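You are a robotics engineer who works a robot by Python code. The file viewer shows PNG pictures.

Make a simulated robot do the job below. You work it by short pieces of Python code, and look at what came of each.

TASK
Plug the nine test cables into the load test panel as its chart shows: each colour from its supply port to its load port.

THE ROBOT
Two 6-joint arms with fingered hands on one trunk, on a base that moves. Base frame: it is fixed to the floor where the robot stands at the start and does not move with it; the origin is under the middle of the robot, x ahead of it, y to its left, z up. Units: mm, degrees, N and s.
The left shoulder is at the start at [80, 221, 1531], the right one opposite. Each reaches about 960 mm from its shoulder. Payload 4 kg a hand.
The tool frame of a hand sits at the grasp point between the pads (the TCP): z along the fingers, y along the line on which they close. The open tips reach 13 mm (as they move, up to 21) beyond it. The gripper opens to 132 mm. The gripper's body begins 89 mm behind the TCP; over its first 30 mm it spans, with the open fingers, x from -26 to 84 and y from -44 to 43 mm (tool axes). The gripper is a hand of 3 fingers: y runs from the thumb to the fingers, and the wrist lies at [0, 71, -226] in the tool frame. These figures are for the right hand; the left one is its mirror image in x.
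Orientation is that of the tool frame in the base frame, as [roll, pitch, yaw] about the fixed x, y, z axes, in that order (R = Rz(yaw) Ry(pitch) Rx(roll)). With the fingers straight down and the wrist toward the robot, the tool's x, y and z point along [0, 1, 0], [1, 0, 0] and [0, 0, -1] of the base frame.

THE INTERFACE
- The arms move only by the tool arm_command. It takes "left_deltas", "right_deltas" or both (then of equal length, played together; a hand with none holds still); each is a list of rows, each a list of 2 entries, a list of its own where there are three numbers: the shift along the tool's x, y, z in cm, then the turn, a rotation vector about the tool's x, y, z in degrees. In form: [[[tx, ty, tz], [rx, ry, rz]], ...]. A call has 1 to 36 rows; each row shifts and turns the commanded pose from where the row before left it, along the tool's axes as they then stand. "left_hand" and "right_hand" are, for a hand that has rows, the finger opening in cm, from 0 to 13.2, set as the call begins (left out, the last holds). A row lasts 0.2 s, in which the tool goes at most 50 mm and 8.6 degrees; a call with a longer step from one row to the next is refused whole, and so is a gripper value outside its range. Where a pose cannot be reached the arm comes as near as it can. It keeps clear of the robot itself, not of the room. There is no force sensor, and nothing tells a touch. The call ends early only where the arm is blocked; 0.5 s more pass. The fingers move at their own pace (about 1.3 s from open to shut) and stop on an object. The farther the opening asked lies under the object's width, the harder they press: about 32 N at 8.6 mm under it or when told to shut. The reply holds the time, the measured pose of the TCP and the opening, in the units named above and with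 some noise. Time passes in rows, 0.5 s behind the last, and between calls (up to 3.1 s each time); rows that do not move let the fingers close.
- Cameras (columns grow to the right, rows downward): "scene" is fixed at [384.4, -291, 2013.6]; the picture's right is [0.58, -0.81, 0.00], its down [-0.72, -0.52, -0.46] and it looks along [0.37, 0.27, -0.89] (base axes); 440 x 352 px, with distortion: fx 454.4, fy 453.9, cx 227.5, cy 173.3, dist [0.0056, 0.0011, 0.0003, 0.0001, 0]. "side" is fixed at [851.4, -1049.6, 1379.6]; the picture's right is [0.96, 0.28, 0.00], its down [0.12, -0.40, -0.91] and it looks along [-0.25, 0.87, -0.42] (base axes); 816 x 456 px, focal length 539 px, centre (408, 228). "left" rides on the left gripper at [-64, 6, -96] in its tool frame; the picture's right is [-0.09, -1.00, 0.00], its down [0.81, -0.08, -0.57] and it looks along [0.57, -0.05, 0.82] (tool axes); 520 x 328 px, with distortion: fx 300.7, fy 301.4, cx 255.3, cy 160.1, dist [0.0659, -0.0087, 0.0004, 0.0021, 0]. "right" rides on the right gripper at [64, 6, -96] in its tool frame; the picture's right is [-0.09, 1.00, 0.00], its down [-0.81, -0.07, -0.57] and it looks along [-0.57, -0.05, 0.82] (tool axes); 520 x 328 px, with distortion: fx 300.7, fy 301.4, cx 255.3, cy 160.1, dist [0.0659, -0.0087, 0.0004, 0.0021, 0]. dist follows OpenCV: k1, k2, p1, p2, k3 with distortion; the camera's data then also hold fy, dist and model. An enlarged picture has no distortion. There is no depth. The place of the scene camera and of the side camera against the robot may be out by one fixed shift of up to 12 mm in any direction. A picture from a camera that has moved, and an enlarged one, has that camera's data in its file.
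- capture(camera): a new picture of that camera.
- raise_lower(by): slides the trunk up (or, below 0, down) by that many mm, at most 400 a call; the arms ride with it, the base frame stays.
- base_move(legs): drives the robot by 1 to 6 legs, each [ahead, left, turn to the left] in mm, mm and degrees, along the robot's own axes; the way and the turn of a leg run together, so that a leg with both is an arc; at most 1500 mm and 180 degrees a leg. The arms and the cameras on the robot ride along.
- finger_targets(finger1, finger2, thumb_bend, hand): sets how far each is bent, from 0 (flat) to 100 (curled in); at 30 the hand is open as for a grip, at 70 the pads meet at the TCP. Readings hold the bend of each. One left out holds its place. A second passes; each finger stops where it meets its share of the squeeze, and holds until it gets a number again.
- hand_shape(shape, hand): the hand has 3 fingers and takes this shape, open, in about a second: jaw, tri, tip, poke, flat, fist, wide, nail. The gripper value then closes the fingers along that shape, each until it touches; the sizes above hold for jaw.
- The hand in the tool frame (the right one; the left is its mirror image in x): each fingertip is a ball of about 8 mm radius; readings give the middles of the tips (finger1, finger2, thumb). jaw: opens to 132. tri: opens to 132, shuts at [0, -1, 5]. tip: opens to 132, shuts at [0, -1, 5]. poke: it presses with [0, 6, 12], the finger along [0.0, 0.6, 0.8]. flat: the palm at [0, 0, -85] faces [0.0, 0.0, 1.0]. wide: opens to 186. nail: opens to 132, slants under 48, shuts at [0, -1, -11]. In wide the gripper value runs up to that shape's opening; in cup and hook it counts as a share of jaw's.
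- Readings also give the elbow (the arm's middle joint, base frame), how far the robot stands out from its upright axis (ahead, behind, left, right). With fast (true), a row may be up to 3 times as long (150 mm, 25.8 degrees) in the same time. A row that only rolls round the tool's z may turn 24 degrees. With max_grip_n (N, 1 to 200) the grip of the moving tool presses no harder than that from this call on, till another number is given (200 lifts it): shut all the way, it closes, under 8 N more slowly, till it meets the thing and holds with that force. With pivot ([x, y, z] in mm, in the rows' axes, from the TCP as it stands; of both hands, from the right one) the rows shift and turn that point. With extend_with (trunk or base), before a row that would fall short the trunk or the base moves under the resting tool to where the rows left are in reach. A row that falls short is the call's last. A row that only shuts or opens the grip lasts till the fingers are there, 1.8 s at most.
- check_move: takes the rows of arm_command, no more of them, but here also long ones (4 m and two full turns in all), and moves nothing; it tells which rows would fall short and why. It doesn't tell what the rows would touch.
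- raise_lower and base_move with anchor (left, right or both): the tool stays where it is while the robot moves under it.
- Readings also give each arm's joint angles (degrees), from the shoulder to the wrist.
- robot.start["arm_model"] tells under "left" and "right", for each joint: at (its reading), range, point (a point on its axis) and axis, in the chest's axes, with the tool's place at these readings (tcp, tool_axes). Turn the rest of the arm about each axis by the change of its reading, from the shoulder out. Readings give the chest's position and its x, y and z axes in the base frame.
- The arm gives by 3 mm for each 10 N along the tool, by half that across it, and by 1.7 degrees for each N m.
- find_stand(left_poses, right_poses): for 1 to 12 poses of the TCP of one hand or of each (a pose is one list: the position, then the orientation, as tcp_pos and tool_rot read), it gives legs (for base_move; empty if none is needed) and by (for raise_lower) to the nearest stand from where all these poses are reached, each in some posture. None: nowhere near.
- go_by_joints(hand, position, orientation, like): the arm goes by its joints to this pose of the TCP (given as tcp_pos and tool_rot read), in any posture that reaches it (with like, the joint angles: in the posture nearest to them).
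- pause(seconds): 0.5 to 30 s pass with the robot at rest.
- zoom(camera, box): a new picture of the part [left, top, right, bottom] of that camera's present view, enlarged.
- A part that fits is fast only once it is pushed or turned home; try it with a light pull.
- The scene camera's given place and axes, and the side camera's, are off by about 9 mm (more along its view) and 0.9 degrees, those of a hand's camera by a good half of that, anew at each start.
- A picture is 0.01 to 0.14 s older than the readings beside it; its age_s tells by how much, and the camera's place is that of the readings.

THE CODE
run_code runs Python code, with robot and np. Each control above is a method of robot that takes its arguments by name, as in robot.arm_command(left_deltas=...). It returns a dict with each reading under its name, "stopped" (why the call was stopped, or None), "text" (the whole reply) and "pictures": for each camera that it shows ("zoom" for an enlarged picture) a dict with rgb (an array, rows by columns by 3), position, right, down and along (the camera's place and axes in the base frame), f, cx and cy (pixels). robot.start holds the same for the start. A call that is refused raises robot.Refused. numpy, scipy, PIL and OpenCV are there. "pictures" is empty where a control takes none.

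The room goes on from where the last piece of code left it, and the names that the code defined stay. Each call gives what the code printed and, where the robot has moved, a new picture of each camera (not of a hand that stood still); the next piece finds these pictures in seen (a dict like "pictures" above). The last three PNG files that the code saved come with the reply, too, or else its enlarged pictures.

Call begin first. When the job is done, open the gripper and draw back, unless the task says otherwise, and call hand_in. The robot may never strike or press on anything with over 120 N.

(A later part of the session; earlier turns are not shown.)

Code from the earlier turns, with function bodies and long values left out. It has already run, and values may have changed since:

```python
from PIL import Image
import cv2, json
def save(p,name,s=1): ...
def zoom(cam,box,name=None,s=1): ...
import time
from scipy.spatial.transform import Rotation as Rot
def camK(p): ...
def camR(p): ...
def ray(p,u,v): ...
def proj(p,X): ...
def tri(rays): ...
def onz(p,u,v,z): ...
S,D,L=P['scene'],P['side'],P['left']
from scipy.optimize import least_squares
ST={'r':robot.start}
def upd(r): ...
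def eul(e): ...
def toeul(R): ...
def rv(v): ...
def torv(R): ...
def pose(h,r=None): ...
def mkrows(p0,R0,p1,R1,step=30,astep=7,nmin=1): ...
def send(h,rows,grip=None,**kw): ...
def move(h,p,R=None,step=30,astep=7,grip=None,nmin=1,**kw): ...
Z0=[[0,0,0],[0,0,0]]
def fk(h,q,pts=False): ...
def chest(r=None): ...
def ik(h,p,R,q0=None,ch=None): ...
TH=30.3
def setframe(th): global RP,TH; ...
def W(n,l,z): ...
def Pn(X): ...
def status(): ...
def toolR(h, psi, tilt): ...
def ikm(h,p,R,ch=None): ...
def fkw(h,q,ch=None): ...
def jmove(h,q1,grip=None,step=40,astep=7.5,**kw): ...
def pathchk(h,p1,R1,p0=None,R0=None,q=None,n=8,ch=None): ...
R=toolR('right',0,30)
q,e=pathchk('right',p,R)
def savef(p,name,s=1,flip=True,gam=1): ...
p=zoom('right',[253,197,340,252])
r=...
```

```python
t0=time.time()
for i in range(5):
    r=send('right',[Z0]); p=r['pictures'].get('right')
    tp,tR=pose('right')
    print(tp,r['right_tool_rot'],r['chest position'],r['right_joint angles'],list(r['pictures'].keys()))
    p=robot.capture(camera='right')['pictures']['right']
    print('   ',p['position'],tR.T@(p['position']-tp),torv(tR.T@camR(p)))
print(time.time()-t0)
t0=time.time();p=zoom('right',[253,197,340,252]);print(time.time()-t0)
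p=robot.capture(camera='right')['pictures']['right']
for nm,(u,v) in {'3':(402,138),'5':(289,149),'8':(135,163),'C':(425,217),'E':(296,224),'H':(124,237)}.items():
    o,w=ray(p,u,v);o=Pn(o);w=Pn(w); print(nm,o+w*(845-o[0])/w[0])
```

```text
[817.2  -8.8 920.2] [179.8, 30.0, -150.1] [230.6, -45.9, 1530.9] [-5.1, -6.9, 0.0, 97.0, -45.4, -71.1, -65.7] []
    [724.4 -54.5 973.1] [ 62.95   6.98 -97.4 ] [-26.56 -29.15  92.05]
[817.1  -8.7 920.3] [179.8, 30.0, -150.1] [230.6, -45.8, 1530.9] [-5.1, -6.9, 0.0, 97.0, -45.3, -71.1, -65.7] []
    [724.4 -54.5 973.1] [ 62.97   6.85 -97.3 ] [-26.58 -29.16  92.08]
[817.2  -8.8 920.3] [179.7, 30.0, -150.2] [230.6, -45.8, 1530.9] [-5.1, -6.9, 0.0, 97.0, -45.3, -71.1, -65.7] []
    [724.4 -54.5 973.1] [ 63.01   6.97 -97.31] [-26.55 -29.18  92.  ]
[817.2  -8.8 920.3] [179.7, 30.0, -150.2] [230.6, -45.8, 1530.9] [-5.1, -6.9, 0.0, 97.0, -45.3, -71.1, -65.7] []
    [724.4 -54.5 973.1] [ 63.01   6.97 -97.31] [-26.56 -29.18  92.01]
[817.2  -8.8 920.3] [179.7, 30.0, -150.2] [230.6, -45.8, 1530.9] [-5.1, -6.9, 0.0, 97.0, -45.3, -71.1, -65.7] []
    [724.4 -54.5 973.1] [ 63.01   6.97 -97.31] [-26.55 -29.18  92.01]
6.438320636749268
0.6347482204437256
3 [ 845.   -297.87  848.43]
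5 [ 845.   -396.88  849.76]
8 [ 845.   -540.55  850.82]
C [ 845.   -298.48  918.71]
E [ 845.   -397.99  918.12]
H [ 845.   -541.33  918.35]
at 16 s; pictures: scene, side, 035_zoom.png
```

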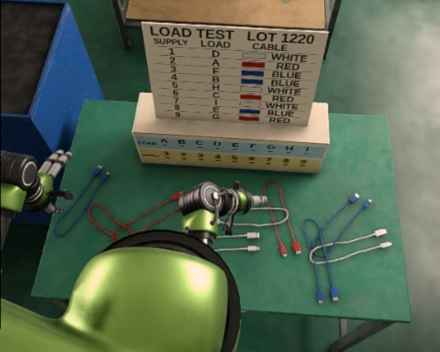

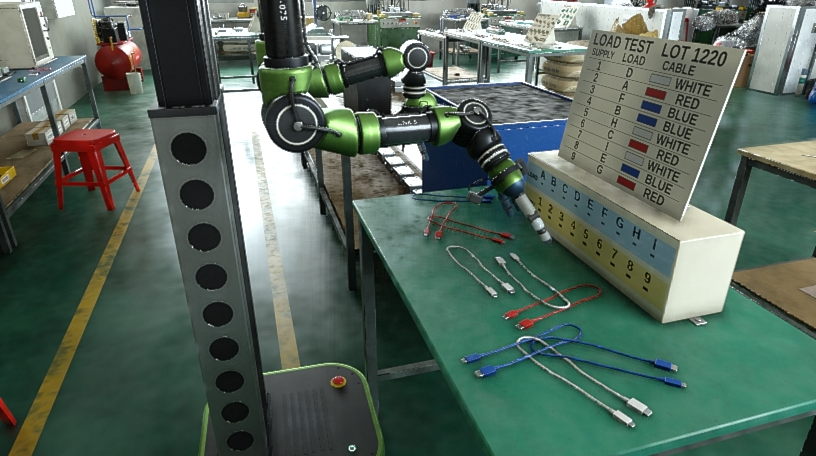

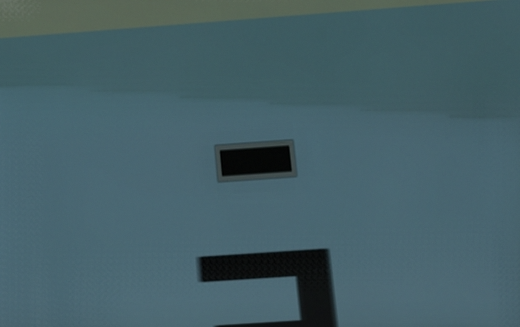

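```python
CAL={k:np.zeros(6) for k in ['left','right','side','scene']}
def fix(p,cam,c=None):
    c=CAL[cam] if c is None else c
    q=dict(p); raw=p.get('raw') or (np.array(p['position'],float),Rot.from_matrix(camR(p)).as_matrix())
    q['raw']=raw; q['cam']=cam
    R=raw[1]@rv(c[3:]); q['position']=raw[0]+raw[1]@c[:3]; q['right'],q['down'],q['along']=R.T
    return q
def cap(cam): return fix(robot.capture(camera=cam)['pictures'][cam],cam)
SZ={'left':(520,328),'right':(520,328),'side':(816,456),'scene':(440,352)}
def zuv(cam,u,v,k=6):
    w,h=SZ[cam]; bw,bh=w/k,h/k
    l=min(max(u-bw/2,0),w-bw); t=min(max(v-bh/2,0),h-bh)
    return fix(robot.zoom(camera=cam,box=[float(l),float(t),float(l+bw),float(t+bh)])['pictures']['zoom'],cam)
def projf(p,X):
    X=np.asarray(X,float); c=(X-p['position'])@camR(p); x=c[...,0]/c[...,2]; y=c[...,1]/c[...,2]
    if 'dist' in p:
        k1,k2,p1,p2,k3=p['dist']; r2=x*x+y*y; g=1+k1*r2+k2*r2**2+k3*r2**3
        x,y=x*g+2*p1*x*y+p2*(r2+2*x*x),y*g+p1*(r2+2*y*y)+2*p2*x*y
    return np.stack([p['f']*x+p['cx'],p.get('fy',p['f'])*y+p['cy']],-1)
PO=0.0
def warp(p,O,ex,ey,w,h,res):
    a=(np.arange(int(w/res))-(int(w/res)-1)/2)*res; b=(np.arange(int(h/res))-(int(h/res)-1)/2)*res
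    X=O+a[None,:,None]*ex+b[:,None,None]*ey
    uv=(projf(p,X)+PO).astype(np.float32)
    return cv2.remap(np.asarray(p['rgb']),uv[...,0],uv[...,1],cv2.INTER_LINEAR,borderValue=(255,0,255)),a,b
PM={'n':845.,'l5':-397.5,'sp':48.5,'zs':849.7,'zl':918.3}
def portP(name):
    if name.isdigit(): return np.array([PM['n'],PM['l5']-(int(name)-5)*PM['sp'],PM['zs']])
    return np.array([PM['n'],PM['l5']-(ord(name)-69)*PM['sp'],PM['zl']])
def portW(name): return RP@portP(name)
PS={'s':(13.0,5.5),'l':(9.6,3.7)}
def findport(p,name,rad=10):
    O=portW(name); ex=-RP[:,1]; ey=np.array([0,0,-1.]); res=.06
    pw,ph=PS['s' if name.isdigit() else 'l']
    im,a,b=warp(p,O,ex,ey,pw+2*rad+4,ph+2*rad+4,res); g=im.astype(float).mean(2)
    bg=np.median(g); dk=np.percentile(g,1)
    m=(g<(bg+dk)/2-.1*(bg-dk)).astype(np.uint8); m=cv2.morphologyEx(m,cv2.MORPH_OPEN,np.ones((5,5)))
    n,lab,st,ce=cv2.connectedComponentsWithStats(m); best=None
    for i in range(1,n):
        x,y,w,h,ar=st[i]
        if x==0 or y==0 or x+w==g.shape[1] or y+h==g.shape[0]: continue
        if abs(w*res/pw-1)<.17 and abs(h*res/ph-1)<.3 and ar/(w*h)>.82: best=i
    if best is None: return None
    x,y,w,h,ar=st[best]
    def edge(prof,i0,sg):
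        s=np.gradient(cv2.GaussianBlur(prof[None],(0,0),1.5)[0])*sg; lo=max(i0-7,0); seg=s[lo:i0+8]; k=lo+np.argmax(seg)
        ii=np.arange(max(k-4,0),min(k+5,len(s))); ww=np.clip(s[ii]-.3*s[k],0,None); return (ii*ww).sum()/ww.sum()
    px=g[y+h//4:y+3*h//4].mean(0); py=g[:,x+w//5:x+4*w//5].mean(1)
    x0,x1,y0,y1=edge(px,x,-1),edge(px,x+w,1),edge(py,y,-1),edge(py,y+h,1)
    da=a[0]+res*(x0+x1)/2; db=b[0]+res*(y0+y1)/2
    return {'uv':projf(p,O+da*ex+db*ey),'dl':-da,'dz':-db,'w':(x1-x0)*res,'h':(y1-y0)*res}
NAMES=list('123456789ABCDEFGHI')
OBS=[]
def collect(cam,maxn=6,rad=10):
    p0=cap(cam); vis=[]
    for nm in NAMES:
        if (portW(nm)-p0['position'])@p0['along']<30: continue
        u,v=projf(p0,portW(nm))
        if 15<u<SZ[cam][0]-15 and 12<v<SZ[cam][1]-12:
            if cam=='right' and (u>430 and v>70 or u<115 and v>125): continue
            if cam=='left' and (u<85 and v>70 or u>400 and v>135): continue
            vis.append((nm,u,v))
    if len(vis)>maxn: vis=[vis[int(round(i))] for i in np.linspace(0,len(vis)-1,maxn)]
    out=[]
    for nm,u,v in vis:
        p=zuv(cam,u,v,6); d=findport(p,nm,rad)
        if d:
            q={k:v for k,v in p.items() if k!='rgb'}; OBS.append((cam,nm,q,d['uv'],pose(cam) if cam in('left','right') else None,ST['r']['time'])); out.append('%s(%.1f,%.1f|%.2f,%.2f)'%(nm,d['dl'],d['dz'],d['w'],d['h']))
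        else: out.append(nm+'?')
    print(' '.join(out))
collect('right')
def go(h,p,R=None,**kw):
    R=pose(h)[1] if R is None else R
    q,e=pathchk(h,np.array(p,float),R)
    if e>1.5: print('UNREACHABLE',q.round(),round(e,1)); return None
    return move(h,p,R,**kw)
for (n,l,z,psi,t) in [(770,-400,890,0,30),(740,-300,900,25,25),(720,-520,900,-25,35),(740,-560,900,20,20),(750,-280,880,-30,30),(680,-400,880,0,45)]:
    if go('right',W(n,l,z),toolR('right',psi,t)) is not None: collect('right')
status(); Image.new('RGB',(8,8)).save('a.png')
```

```text
3(2.6,-1.5|13.49,5.68) 5(-0.2,-0.4|13.06,5.57) 7(0.1,0.7|12.64,5.48) D(0.3,-0.3|9.62,3.60) F(-1.1,-0.3|9.31,3.53) H(0.6,-0.4|9.01,3.45)
3(2.7,-3.3|13.54,5.69) 4(0.9,-2.7|13.24,5.62) 6(0.5,-1.5|12.65,5.50) 7(1.9,-1.0|12.35,5.44) E(-0.5,-2.5|9.39,3.56) F(-0.2,-2.6|9.16,3.50)
1(7.7,-5.7|13.98,5.83) 2(4.1,-4.9|13.68,5.77) 3(1.7,-4.1|13.39,5.72) A(7.1,-2.7|10.14,3.73) B(3.5,-2.7|9.91,3.69) C(1.1,-2.7|9.72,3.65)
7(-2.1,1.5|12.57,5.43) 8(-0.5,2.0|12.37,5.38) 9(1.9,2.6|12.14,5.33) G(-2.4,-0.5|9.12,3.46) H(-0.9,-0.5|8.95,3.43) I(1.3,-0.5|8.81,3.39)
5(-3.6,-0.6|13.57,5.63) 7(-6.8,1.0|13.08,5.51) 8(-7.0,1.8|12.82,5.48) F(-6.2,0.0|9.64,3.55) G(-7.3,0.1|9.47,3.51) I(-6.8,0.4|9.10,3.44)
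2(3.9,-3.0|13.08,5.65) 4(4.5,-1.4|12.51,5.52) 6(9.5,0.1|11.95,5.40) C(3.2,-2.1|9.30,3.58) E(5.7,-2.2|8.87,3.49) G(12.3,-2.2|8.43,3.39)
3(1.3,-4.1|13.36,5.67) 5(-0.8,-3.8|12.99,5.57) 7(-0.1,-3.5|12.59,5.49) C(1.1,-3.1|9.68,3.62) E? G(-0.6,-4.6|9.12,3.50)
left [668.09  24.24 978.9 ] [141.1, 0.2, 115.1] w 131.8 q [-5.3, -7.9, 0.0, 111.7, 0.2, -104.9, 0.4]
right [ 679.37 -399.65  878.1 ] [179.8, 44.7, -149.7] w 131.9 q [-10.4, -13.7, 0.0, 89.8, -59.4, -57.4, -37.2]
base [233.2, -47.7, 29.9] chest [230.5, -46.1, 1530.9] t 27.8
at 28 s; pictures: scene, right, side, a.png
```

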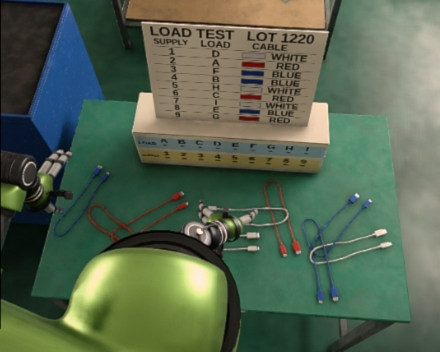

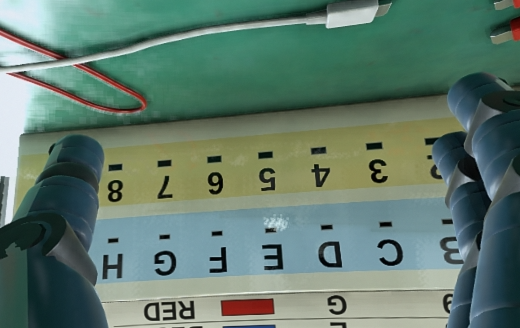

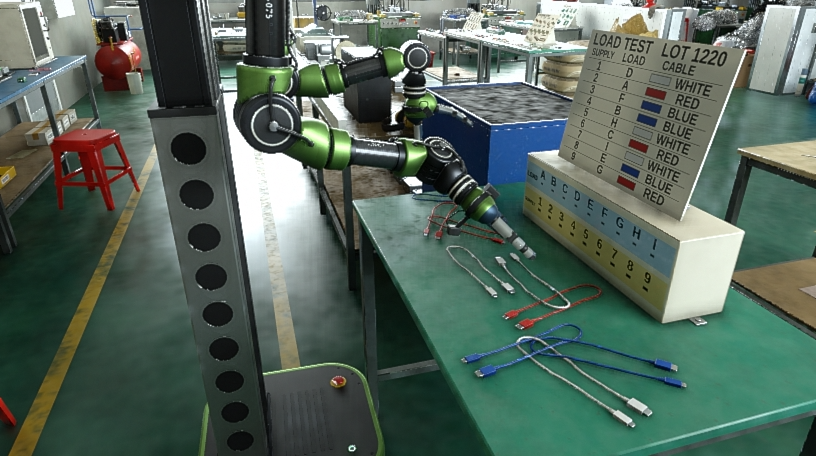

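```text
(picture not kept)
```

```python
def model_port(x,nm):
    th,n,l5,sp,zs,zl=x[:6]
    i=int(nm)-5 if nm.isdigit() else ord(nm)-69
    return rv([0,0,th])@np.array([n,l5-i*sp,zs if nm.isdigit() else zl])
def BA(cams,obs,usetcp=False,verbose=True):
    def f(x):
        o=[]
        for cam,nm,q,uv,ps,t in obs:
            c=x[6+6*cams.index(cam):12+6*cams.index(cam)]
            if usetcp and ps is not None:
                q=dict(q); q['raw']=(ps[0]+ps[1]@CT[cam][0],ps[1]@CT[cam][1])
            p=fix(q,cam,c); X=model_port(x,nm); d=(X-p['position'])@p['along']
            o+=list((projf(p,X)-uv)/p['f']*d)
        for i in range(len(cams)): o+=list(x[6+6*i:9+6*i]/50)+list(x[9+6*i:12+6*i]/10)
        return np.array(o)
    x0=np.r_[TH,PM['n'],PM['l5'],PM['sp'],PM['zs'],PM['zl'],np.concatenate([CAL[c] for c in cams])]
    s=least_squares(f,x0); e=s.fun[:2*len(obs)].reshape(-1,2)
    if verbose: print(s.x,'rms',e.std(),'max',abs(e).max())
    return s.x,e
o=OBS[0]; CT={'right':(o[4][1].T@(o[2]['raw'][0]-o[4][0]),o[4][1].T@o[2]['raw'][1])}
x,e=BA(['right'],OBS); x2,e2=BA(['right'],OBS,True)
for o,a,b in zip(OBS,e,e2): print(o[5],o[1],a,b,o[4][1].T@(o[2]['raw'][0]-o[4][0]),torv(o[4][1].T@o[2]['raw'][1]))
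```

```text
[  32.43  835.52 -434.45   49.97  844.33  914.46   -4.46    0.77    1.84    0.27   -0.17   -0.41] rms 0.45442812815434547 max 1.279574332045776
[  32.13  836.55 -431.45   49.91  845.04  914.97   -3.81    1.04    1.57    0.48   -0.63   -0.19] rms 0.29267343376723076 max 1.0382294178238964
16.2 3 [-0.76 -0.5 ] [-0.17  0.08] [ 63.01   6.97 -97.31] [-26.55 -29.18  92.01]
16.2 5 [-0.29 -0.54] [-0.12  0.29] [ 63.01   6.97 -97.31] [-26.55 -29.18  92.01]
16.2 7 [-0.14 -0.55] [-0.17  0.51] [ 63.01   6.97 -97.31] [-26.55 -29.18  92.01]
16.2 D [-0.43 -0.68] [0.03 0.1 ] [ 63.01   6.97 -97.31] [-26.55 -29.18  92.01]
16.2 F [-0.06 -0.61] [-0.03  0.33] [ 63.01   6.97 -97.31] [-26.55 -29.18  92.01]
16.2 H [-0.05 -0.46] [-0.2   0.63] [ 63.01   6.97 -97.31] [-26.55 -29.18  92.01]
17.9 3 [-0.75  0.56] [ 1.04 -0.07] [ 63.75   7.56 -97.47] [-26.63 -28.86  92.09]
17.9 4 [-0.46  0.56] [ 0.74 -0.03] [ 63.75   7.56 -97.47] [-26.63 -28.86  92.09]
17.9 6 [-0.28  0.5 ] [ 0.3  -0.05] [ 63.75   7.56 -97.47] [-26.63 -28.86  92.09]
17.9 7 [-0.34  0.49] [ 0.18 -0.05] [ 63.75   7.56 -97.47] [-26.63 -28.86  92.09]
17.9 E [-0.18  0.5 ] [0.4  0.29] [ 63.75   7.56 -97.47] [-26.63 -28.86  92.09]
17.9 F [-0.17  0.6 ] [0.14 0.28] [ 63.75   7.56 -97.47] [-26.63 -28.86  92.09]
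19.4 1 [-0.08 -0.35] [-0.43 -0.02] [ 62.39   6.17 -96.23] [-26.54 -29.09  91.84]
19.4 2 [ 0.11 -0.45] [-0.29  0.02] [ 62.39   6.17 -96.23] [-26.54 -29.09  91.84]
19.4 3 [ 0.11 -0.6 ] [-0.23  0.04] [ 62.39   6.17 -96.23] [-26.54 -29.09  91.84]
19.4 A [-0.04 -0.26] [-0.32 -0.19] [ 62.39   6.17 -96.23] [-26.54 -29.09  91.84]
19.4 B [ 0.08 -0.3 ] [-0.28 -0.17] [ 62.39   6.17 -96.23] [-26.54 -29.09  91.84]
19.4 C [ 0.09 -0.33] [-0.21 -0.14] [ 62.39   6.17 -96.23] [-26.54 -29.09  91.84]
21.5 7 [ 0.26 -0.41] [-0.22  0.24] [ 61.92   7.03 -97.05] [-26.41 -29.03  92.04]
21.5 8 [ 0.2  -0.39] [-0.26  0.38] [ 61.92   7.03 -97.05] [-26.41 -29.03  92.04]
21.5 9 [ 0.14 -0.46] [-0.26  0.42] [ 61.92   7.03 -97.05] [-26.41 -29.03  92.04]
21.5 G [ 0.25 -0.35] [-0.15  0.26] [ 61.92   7.03 -97.05] [-26.41 -29.03  92.04]
21.5 H [ 0.22 -0.32] [-0.19  0.36] [ 61.92   7.03 -97.05] [-26.41 -29.03  92.04]
21.5 I [ 0.13 -0.26] [-0.22  0.5 ] [ 61.92   7.03 -97.05] [-26.41 -29.03  92.04]
23.6 5 [-0.77  0.14] [0.28 0.13] [ 62.79   6.75 -96.98] [-26.49 -29.21  92.  ]
23.6 7 [-0.22  0.04] [0.13 0.  ] [ 62.79   6.75 -96.98] [-26.49 -29.21  92.  ]
23.6 8 [ 0.03 -0.08] [ 0.09 -0.12] [ 62.79   6.75 -96.98] [-26.49 -29.21  92.  ]
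23.6 F [-0.53 -0.15] [0.25 0.05] [ 62.79   6.75 -96.98] [-26.49 -29.21  92.  ]
23.6 G [-0.25 -0.15] [0.11 0.01] [ 62.79   6.75 -96.98] [-26.49 -29.21  92.  ]
23.6 I [ 0.2  -0.25] [-0.13 -0.17] [ 62.79   6.75 -96.98] [-26.49 -29.21  92.  ]
26.2 2 [0.32 0.21] [-0.41 -0.34] [ 63.81   6.95 -96.48] [-26.47 -29.06  91.98]
26.2 4 [0.28 0.07] [-0.05 -0.25] [ 63.81   6.95 -96.48] [-26.47 -29.06  91.98]
26.2 6 [-0.11 -0.  ] [ 0.04 -0.13] [ 63.81   6.95 -96.48] [-26.47 -29.06  91.98]
26.2 C [0.32 0.14] [-0.19 -0.58] [ 63.81   6.95 -96.48] [-26.47 -29.06  91.98]
26.2 E [0.11 0.18] [ 0.05 -0.37] [ 63.81   6.95 -96.48] [-26.47 -29.06  91.98]
26.2 G [-0.34  0.24] [ 0.12 -0.16] [ 63.81   6.95 -96.48] [-26.47 -29.06  91.98]
27.8 3 [1.27 0.86] [ 0.01 -0.36] [ 63.01   6.42 -94.26] [-26.43 -29.1   92.08]
27.8 5 [0.78 0.64] [ 0.15 -0.38] [ 63.01   6.42 -94.26] [-26.43 -29.1   92.08]
27.8 7 [0.18 0.43] [ 0.27 -0.4 ] [ 63.01   6.42 -94.26] [-26.43 -29.1   92.08]
27.8 C [1.16 1.28] [ 0.  -0.5] [ 63.01   6.42 -94.26] [-26.43 -29.1   92.08]
27.8 G [0.04 1.01] [ 0.22 -0.45] [ 63.01   6.42 -94.26] [-26.43 -29.1   92.08]
at 28 s; pictures: none, as the robot has not moved
```

```python
setframe(32.2); PM.update(n=836.3,l5=-432.0,sp=50.0,zs=844.8,zl=914.8)
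def pnp(obs,c0=None,wprior=1e-3):
    # obs: list of (name, picture, uv) from one camera pose; returns 6-dof correction of the raw camera pose
    def f(c):
        o=[]
        for nm,q,uv in obs:
            p=fix(q,q['cam'],c); X=portW(nm); d=(X-p['position'])@p['along']; o+=list((projf(p,X)-uv)/p['f']*d)
        return np.r_[o,(c-c0)*wprior*np.array([1,1,1,3,3,3])]
    c0=np.zeros(6) if c0 is None else c0
    s=least_squares(f,c0); return s.x,s.fun[:-6]
for t in sorted(set(o[5] for o in OBS)):
    c,e=pnp([(o[1],o[2],o[3]) for o in OBS if o[5]==t]); print(t,c,e.std().round(3))
CAL['right']=x[6:12].copy()
r=go('right',W(700,-430,900),toolR('right',0,25))
r=upd(robot.hand_shape(shape='nail',hand='right')); r=send('right',[Z0],grip=25); print(r['right_fingertips'],r['right_bend'],r['right_grip_width'])
p=cap('right'); savef(p,'a.png',2)
p=cap('side'); u,v=projf(p,pose('right')[0]); p=zuv('side',u,v-15,5); savef(p,'b.png',1,False)
```

```text
16.2 [-3.68 -0.07  1.37  0.21 -0.59 -0.32] 0.019
17.9 [-4.08  1.06  1.16  0.19 -0.65 -0.31] 0.009
19.4 [-3.14  0.37  0.86  0.27 -0.63 -0.15] 0.016
21.5 [-4.15 -0.29  0.59  0.11 -0.56 -0.23] 0.018
23.6 [-3.79 -0.07  1.13  0.21 -0.49 -0.18] 0.018
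26.2 [-3.36  1.02  1.7   0.21 -0.64 -0.21] 0.018
27.8 [-2.71  1.68 -0.75  0.26 -0.57 -0.23] 0.018
[[12.5, 20.8, -10.2], [-12.5, 21.4, -9.8], [0.1, -21.8, -11.4]] [67.0, 67.0, 48.0] 25.2
at 32 s; pictures: scene, right, side, a.png, b.png
```

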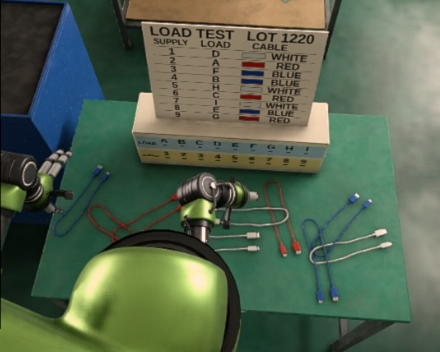

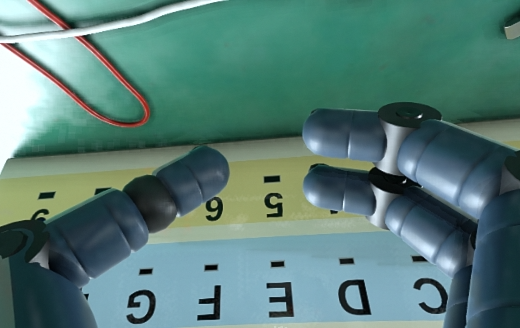

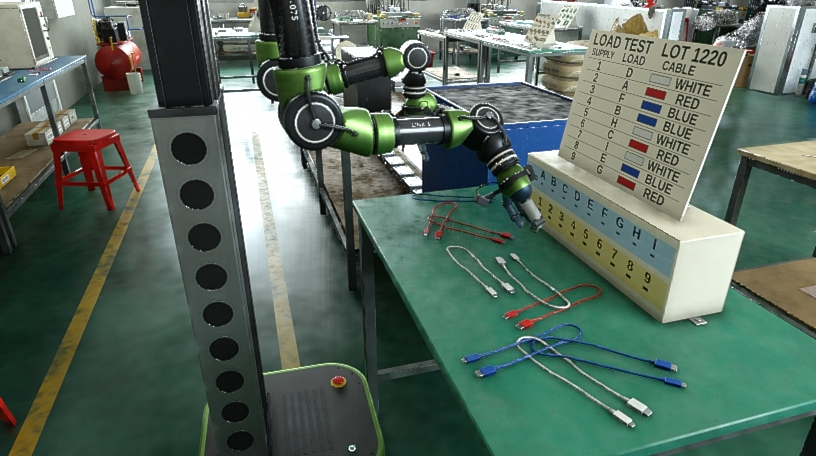

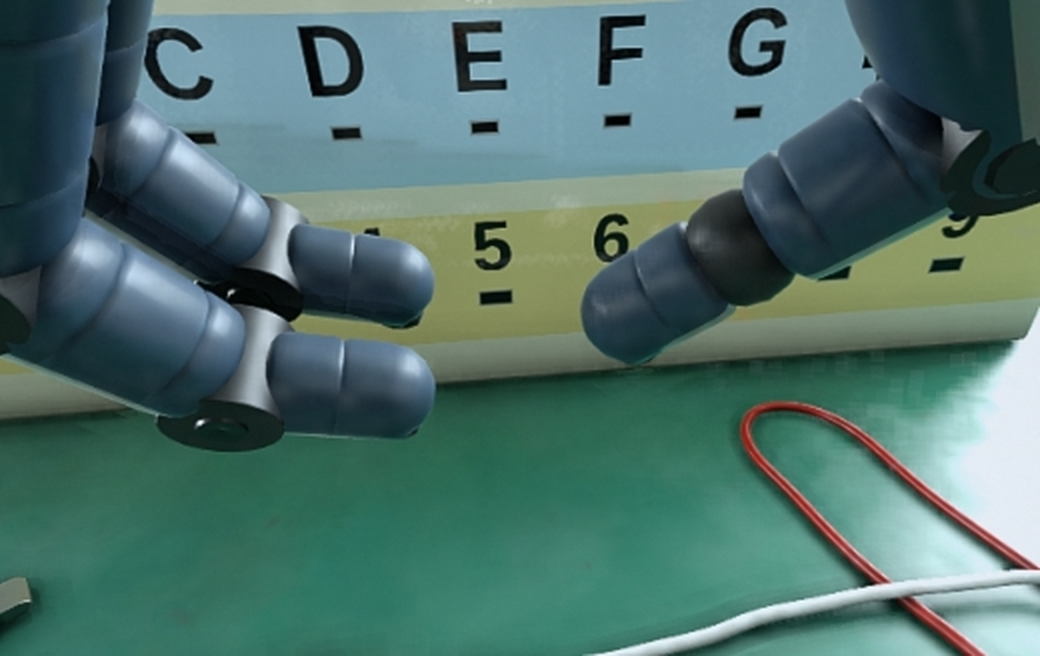

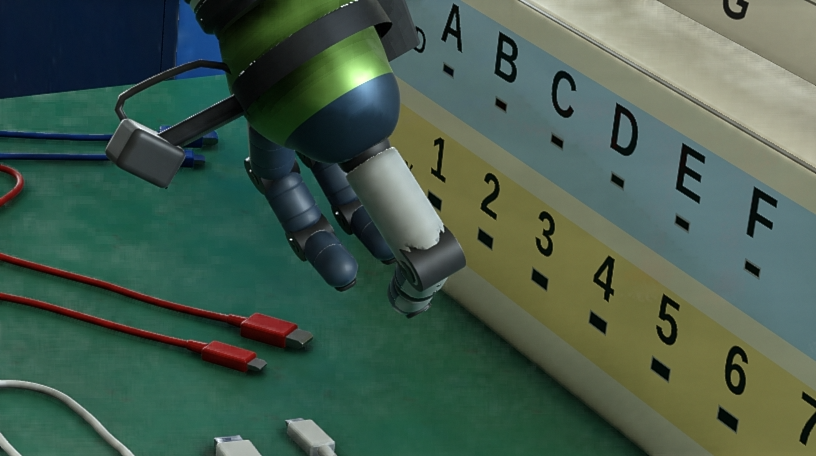

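```python
def tile(ims,name,cols=2):
    ims=[np.asarray(i) for i in ims]; h=max(i.shape[0] for i in ims); w=max(i.shape[1] for i in ims)
    rows=(len(ims)+cols-1)//cols; T=np.zeros((h*rows,w*cols,3),np.uint8)
    for k,i in enumerate(ims): T[k//cols*h:k//cols*h+i.shape[0],k%cols*w:k%cols*w+i.shape[1]]=i
    Image.fromarray(T).save(name)
def fl(p): return np.ascontiguousarray(np.asarray(p['rgb'])[::-1,::-1])
ims=[]
for sh in ['tip','tri','jaw']:
    r=upd(robot.hand_shape(shape=sh,hand='right')); r=send('right',[Z0],grip=16); print(sh,r['right_fingertips'],r['right_bend'],r['right_grip_width'])
    ims.append(fl(cap('right')))
    p=cap('side'); u,v=projf(p,pose('right')[0]); p=zuv('side',u,v-15,6); ims.append(p['rgb'][60:388,150:670])
tile(ims,'a.png')
```

```text
tip [[11.9, 16.8, 4.7], [-12.1, 16.7, 4.6], [0.1, -17.0, 3.8]] [65.0, 65.0, 65.0] 17.2
tri [[11.6, 15.0, 5.0], [-12.2, 15.2, 4.8], [0.4, -14.9, 3.3]] [66.0, 66.0, 66.0] 13.7
jaw [[12.2, 11.0, 3.8], [-11.4, 10.8, 4.1], [0.0, -8.6, 1.2]] [69.0, 69.0, 67.0] 12.8
at 43 s; pictures: scene, right, side, a.png
```

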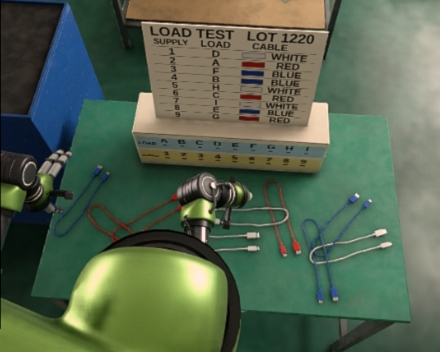

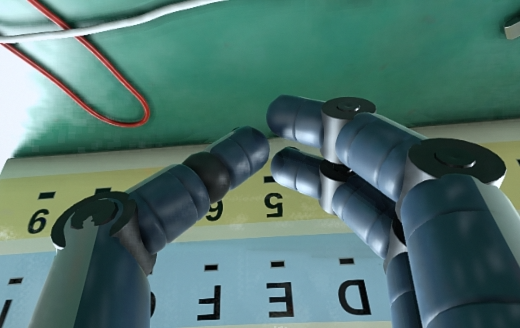

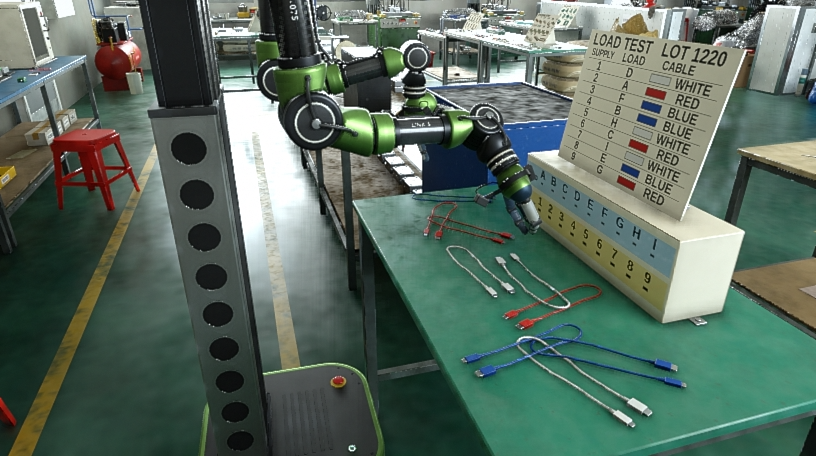

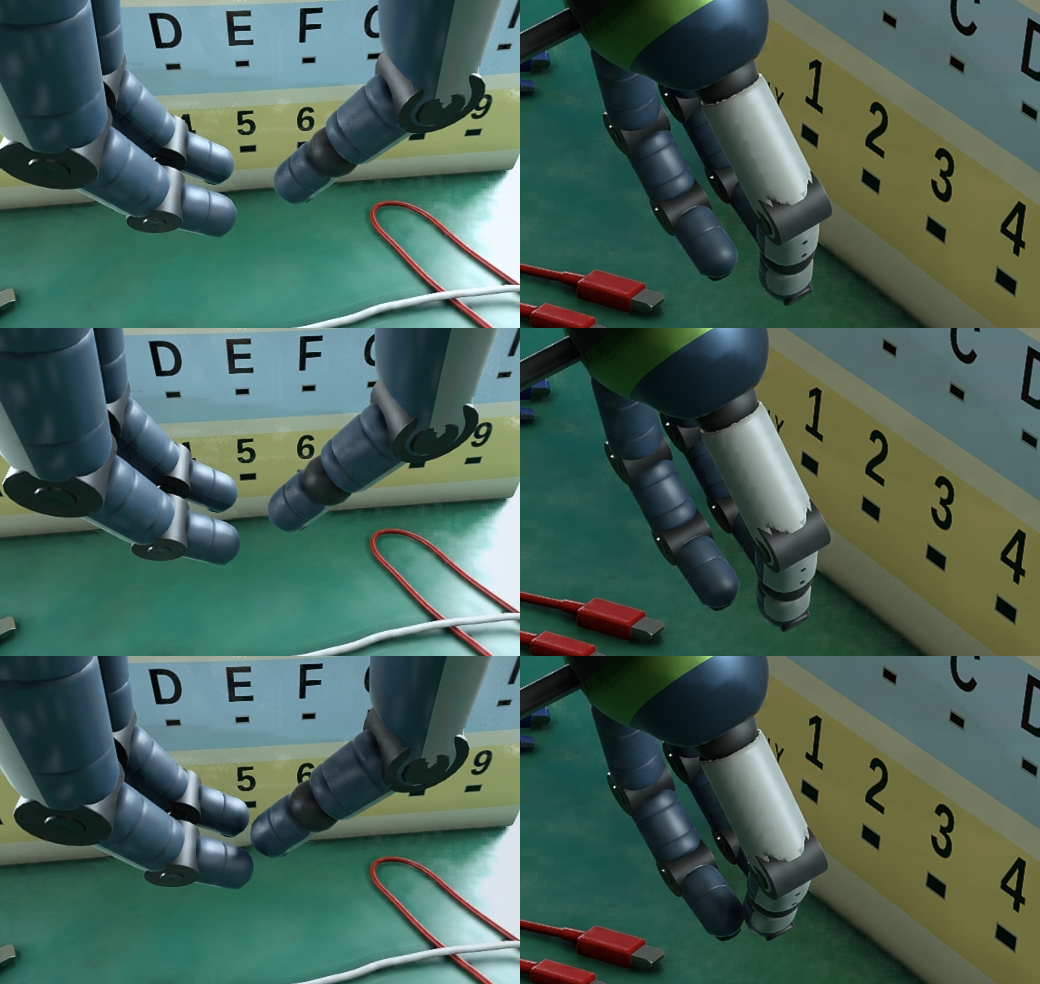

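```python
r=upd(robot.hand_shape(shape='nail',hand='right')); r=send('right',[Z0],grip=26)
p=cap('right'); u,v=projf(p,pose('right')[0]+pose('right')[1]@np.array([0,0,-8])); p=zuv('right',u,v,3); 
p2=cap('side'); u,v=projf(p2,pose('right')[0]); p2=zuv('side',u,v,14)
tile([fl(p),p2['rgb']],'c.png')
ZT=804.8
for nm,(u,v) in {'B1A':(292,513),'B1C':(313,531),'R1A':(533,588),'R1C':(547,619),'R2A':(457,740),'R2C':(422,760),'W1A':(757,705),'W1C':(759,745),'W2A':(641,662),'W2C':(635,625),'R3A':(890,740),'R3C':(849,748),'B2A':(1060,596),'B2C':(1099,613),'B3A':(1003,877),'B3C':(960,888),'W3A':(1139,699),'W3C':(1156,736)}.items(): print(nm,Pn(onz(S,u/3,v/3,810)).round())
r=go('right',W(690,-290,880),toolR('right',-30,0),grip=100)
p=cap('right'); savef(p,'a.png',2)
status()
```

```text
B1A [774. -23. 810.]
B1C [756. -48. 810.]
R1A [ 708. -272.  810.]
R1C [ 676. -289.  810.]
R2A [ 551. -220.  810.]
R2C [ 530. -191.  810.]
W1A [ 602. -493.  810.]
W1C [ 564. -497.  810.]
W2A [ 638. -383.  810.]
W2C [ 675. -374.  810.]
R3A [ 576. -616.  810.]
R3C [ 566. -579.  810.]
B2A [ 731. -781.  810.]
B2C [ 716. -817.  810.]
B3A [ 457. -714.  810.]
B3C [ 445. -676.  810.]
W3A [ 630. -847.  810.]
W3C [ 595. -860.  810.]
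left [668.05   2.26 979.1 ] [141.1, 0.2, 115.1] w 131.8 q [-5.3, -8.1, 0.0, 112.1, 0.2, -104.9, 0.5]
right [ 691.43 -289.59  879.1 ] [-179.8, 0.1, -177.4] w 98.9 q [-20.2, 22.3, 0.0, 58.5, -27.7, -110.2, -45.1]
base [233.2, -47.7, 29.9] chest [231.8, -44.4, 1530.3] t 47.5
at 47 s; pictures: scene, right, side, c.png, a.png
```

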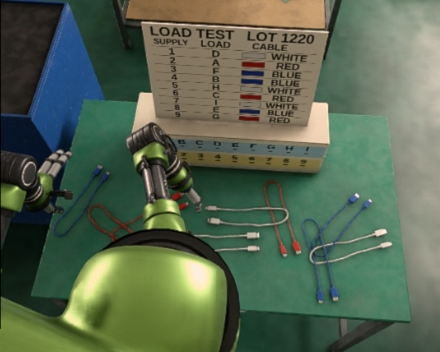

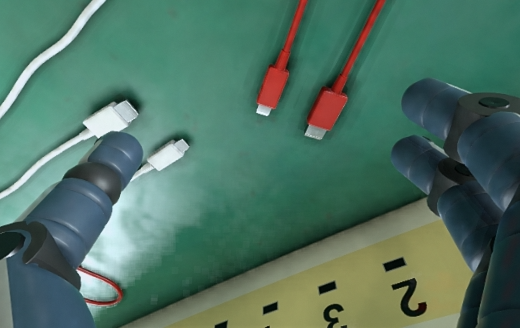

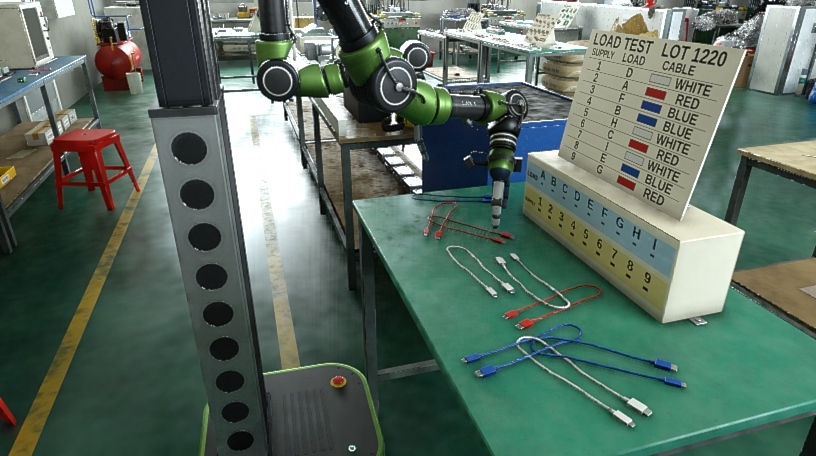

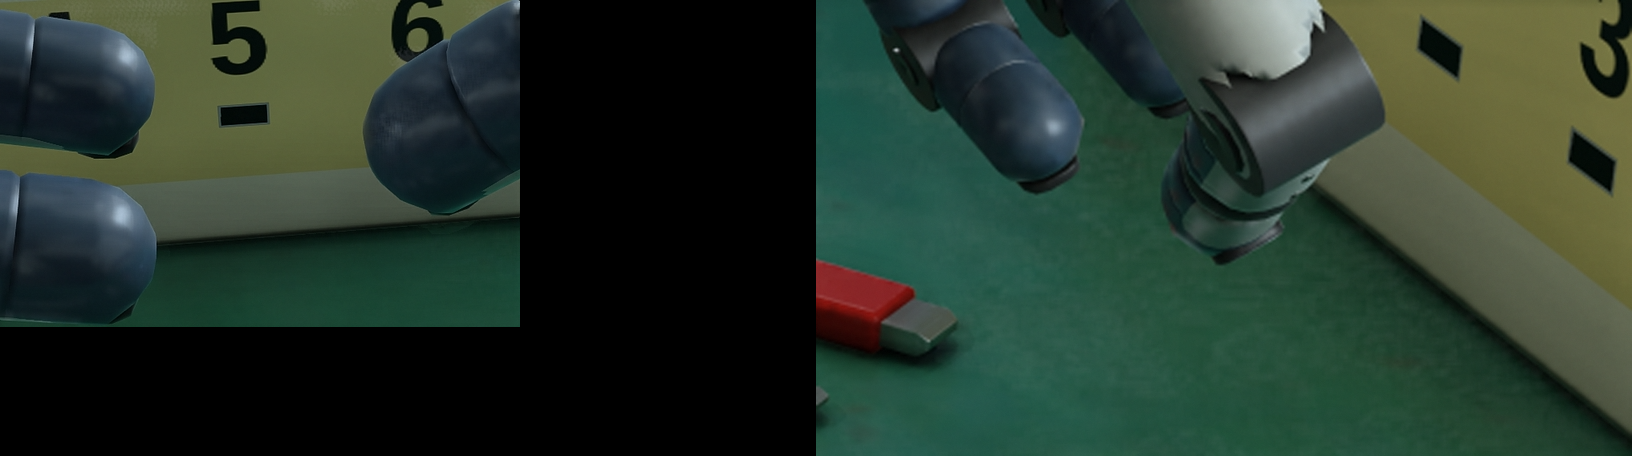

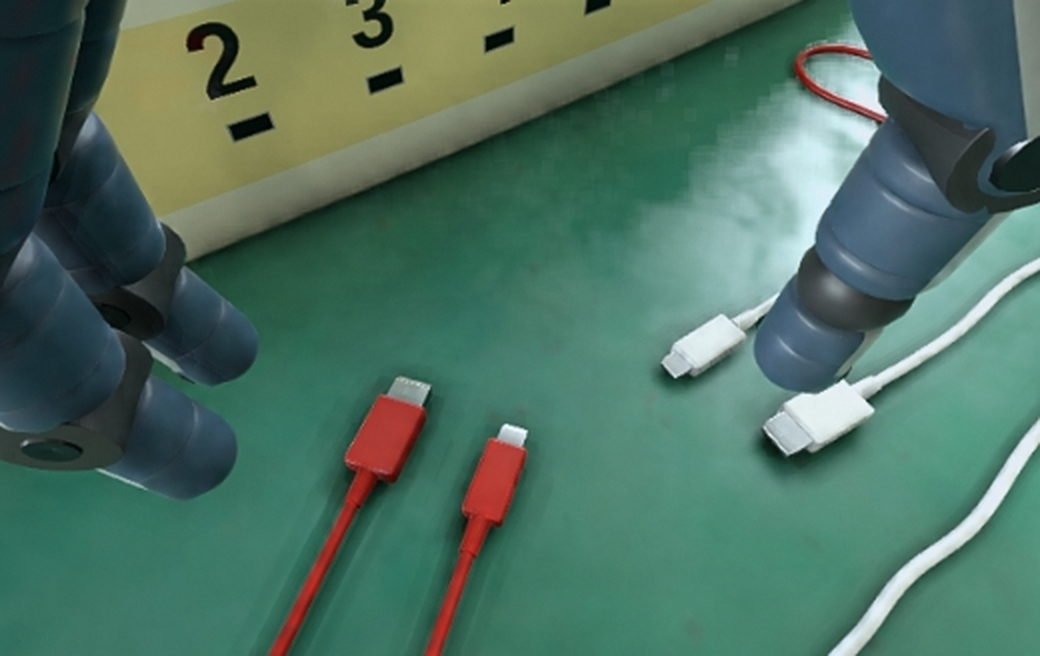

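```python
def zat(cam,X,k=6,p0=None):
    p0=p0 or cap(cam); u,v=projf(p0,X); return zuv(cam,u,v,k)
def findall(cam,names,rad=10,k=6,c=None):
    p0=cap(cam); out=[]
    if c is not None: p0=fix(p0,cam,c)
    for nm in names:
        p=zat(cam,portW(nm),k,p0)
        if c is not None: p=fix(p,cam,c)
        d=findport(p,nm,rad)
        if d: out.append((nm,p,d['uv'])); print('%s(%.1f,%.1f|%.2f,%.2f)'%(nm,d['dl'],d['dz'],d['w'],d['h']),end=' ')
        else: print(nm+'?',end=' ')
    print(); return out
so=findall('side',list('13579ACEGI'),22)
c,e=pnp(so); print(c,e.std())
CAL['side']=c
so=findall('side',NAMES,4)
c,e=pnp(so,CAL['side']); print(c,e.std()); CAL['side']=c
ro=findall('right',list('2345'),4); c,e=pnp(ro,CAL['right'],1e-2); print(c,e.std())
CAL['right']=np.array([-3.6,.6,1.1,.21,-.59,-.23])
pA=zuv('right',325,112,6); pC=zuv('right',272,88,6)
sA=zat('side',onz(pA,260,164,810),12); sC=zat('side',onz(pC,260,164,810),12)
save(pA,'a.png',2); save(pC,'b.png',2); tile([sA['rgb'],sC['rgb']],'c.png',1)
```

```text
1(16.5,-1.5|13.68,5.76) 3(14.0,-0.6|13.67,5.71) 5(11.7,0.4|13.45,5.75) 7(9.8,1.3|13.50,5.70) 9(8.0,2.2|13.48,5.69) A(17.0,-0.7|9.90,3.48) C(14.5,0.1|9.77,3.53) E(12.2,0.9|9.90,3.48) G(10.2,1.7|9.77,3.48) I(8.4,2.6|9.67,3.52) 
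[0.19 5.11 3.98 0.11 0.35 0.36] 0.01142795749142146
1(-0.0,-0.0|13.37,5.70) 2(-0.1,-0.0|13.21,5.70) 3(-0.0,-0.0|13.26,5.65) 4(-0.0,-0.0|13.21,5.70) 5(-0.0,-0.0|13.20,5.65) 6(-0.0,-0.0|13.20,5.65) 7(-0.0,-0.0|13.24,5.65) 8(0.0,-0.0|13.24,5.65) 9(-0.0,-0.0|13.19,5.65) A(-0.1,0.0|9.54,3.47) B(-0.0,0.0|9.61,3.47) C(-0.0,-0.0|9.60,3.47) D(-0.1,0.0|9.60,3.47) E(-0.0,-0.0|9.53,3.47) F(-0.1,0.0|9.65,3.47) G(0.0,-0.0|9.60,3.47) H(-0.1,0.0|9.53,3.47) I(-0.0,0.0|9.57,3.48) 
[0.15 5.33 4.02 0.11 0.35 0.35] 0.014432858195645515
2(1.9,0.1|13.18,5.68) 3(2.5,0.2|13.12,5.66) 4(3.2,0.3|13.05,5.65) 5? 
[-4.57  0.14  0.52  0.14 -0.66 -0.1 ] 0.004984465394526241
at 47 s; pictures: a.png, b.png, c.png
```

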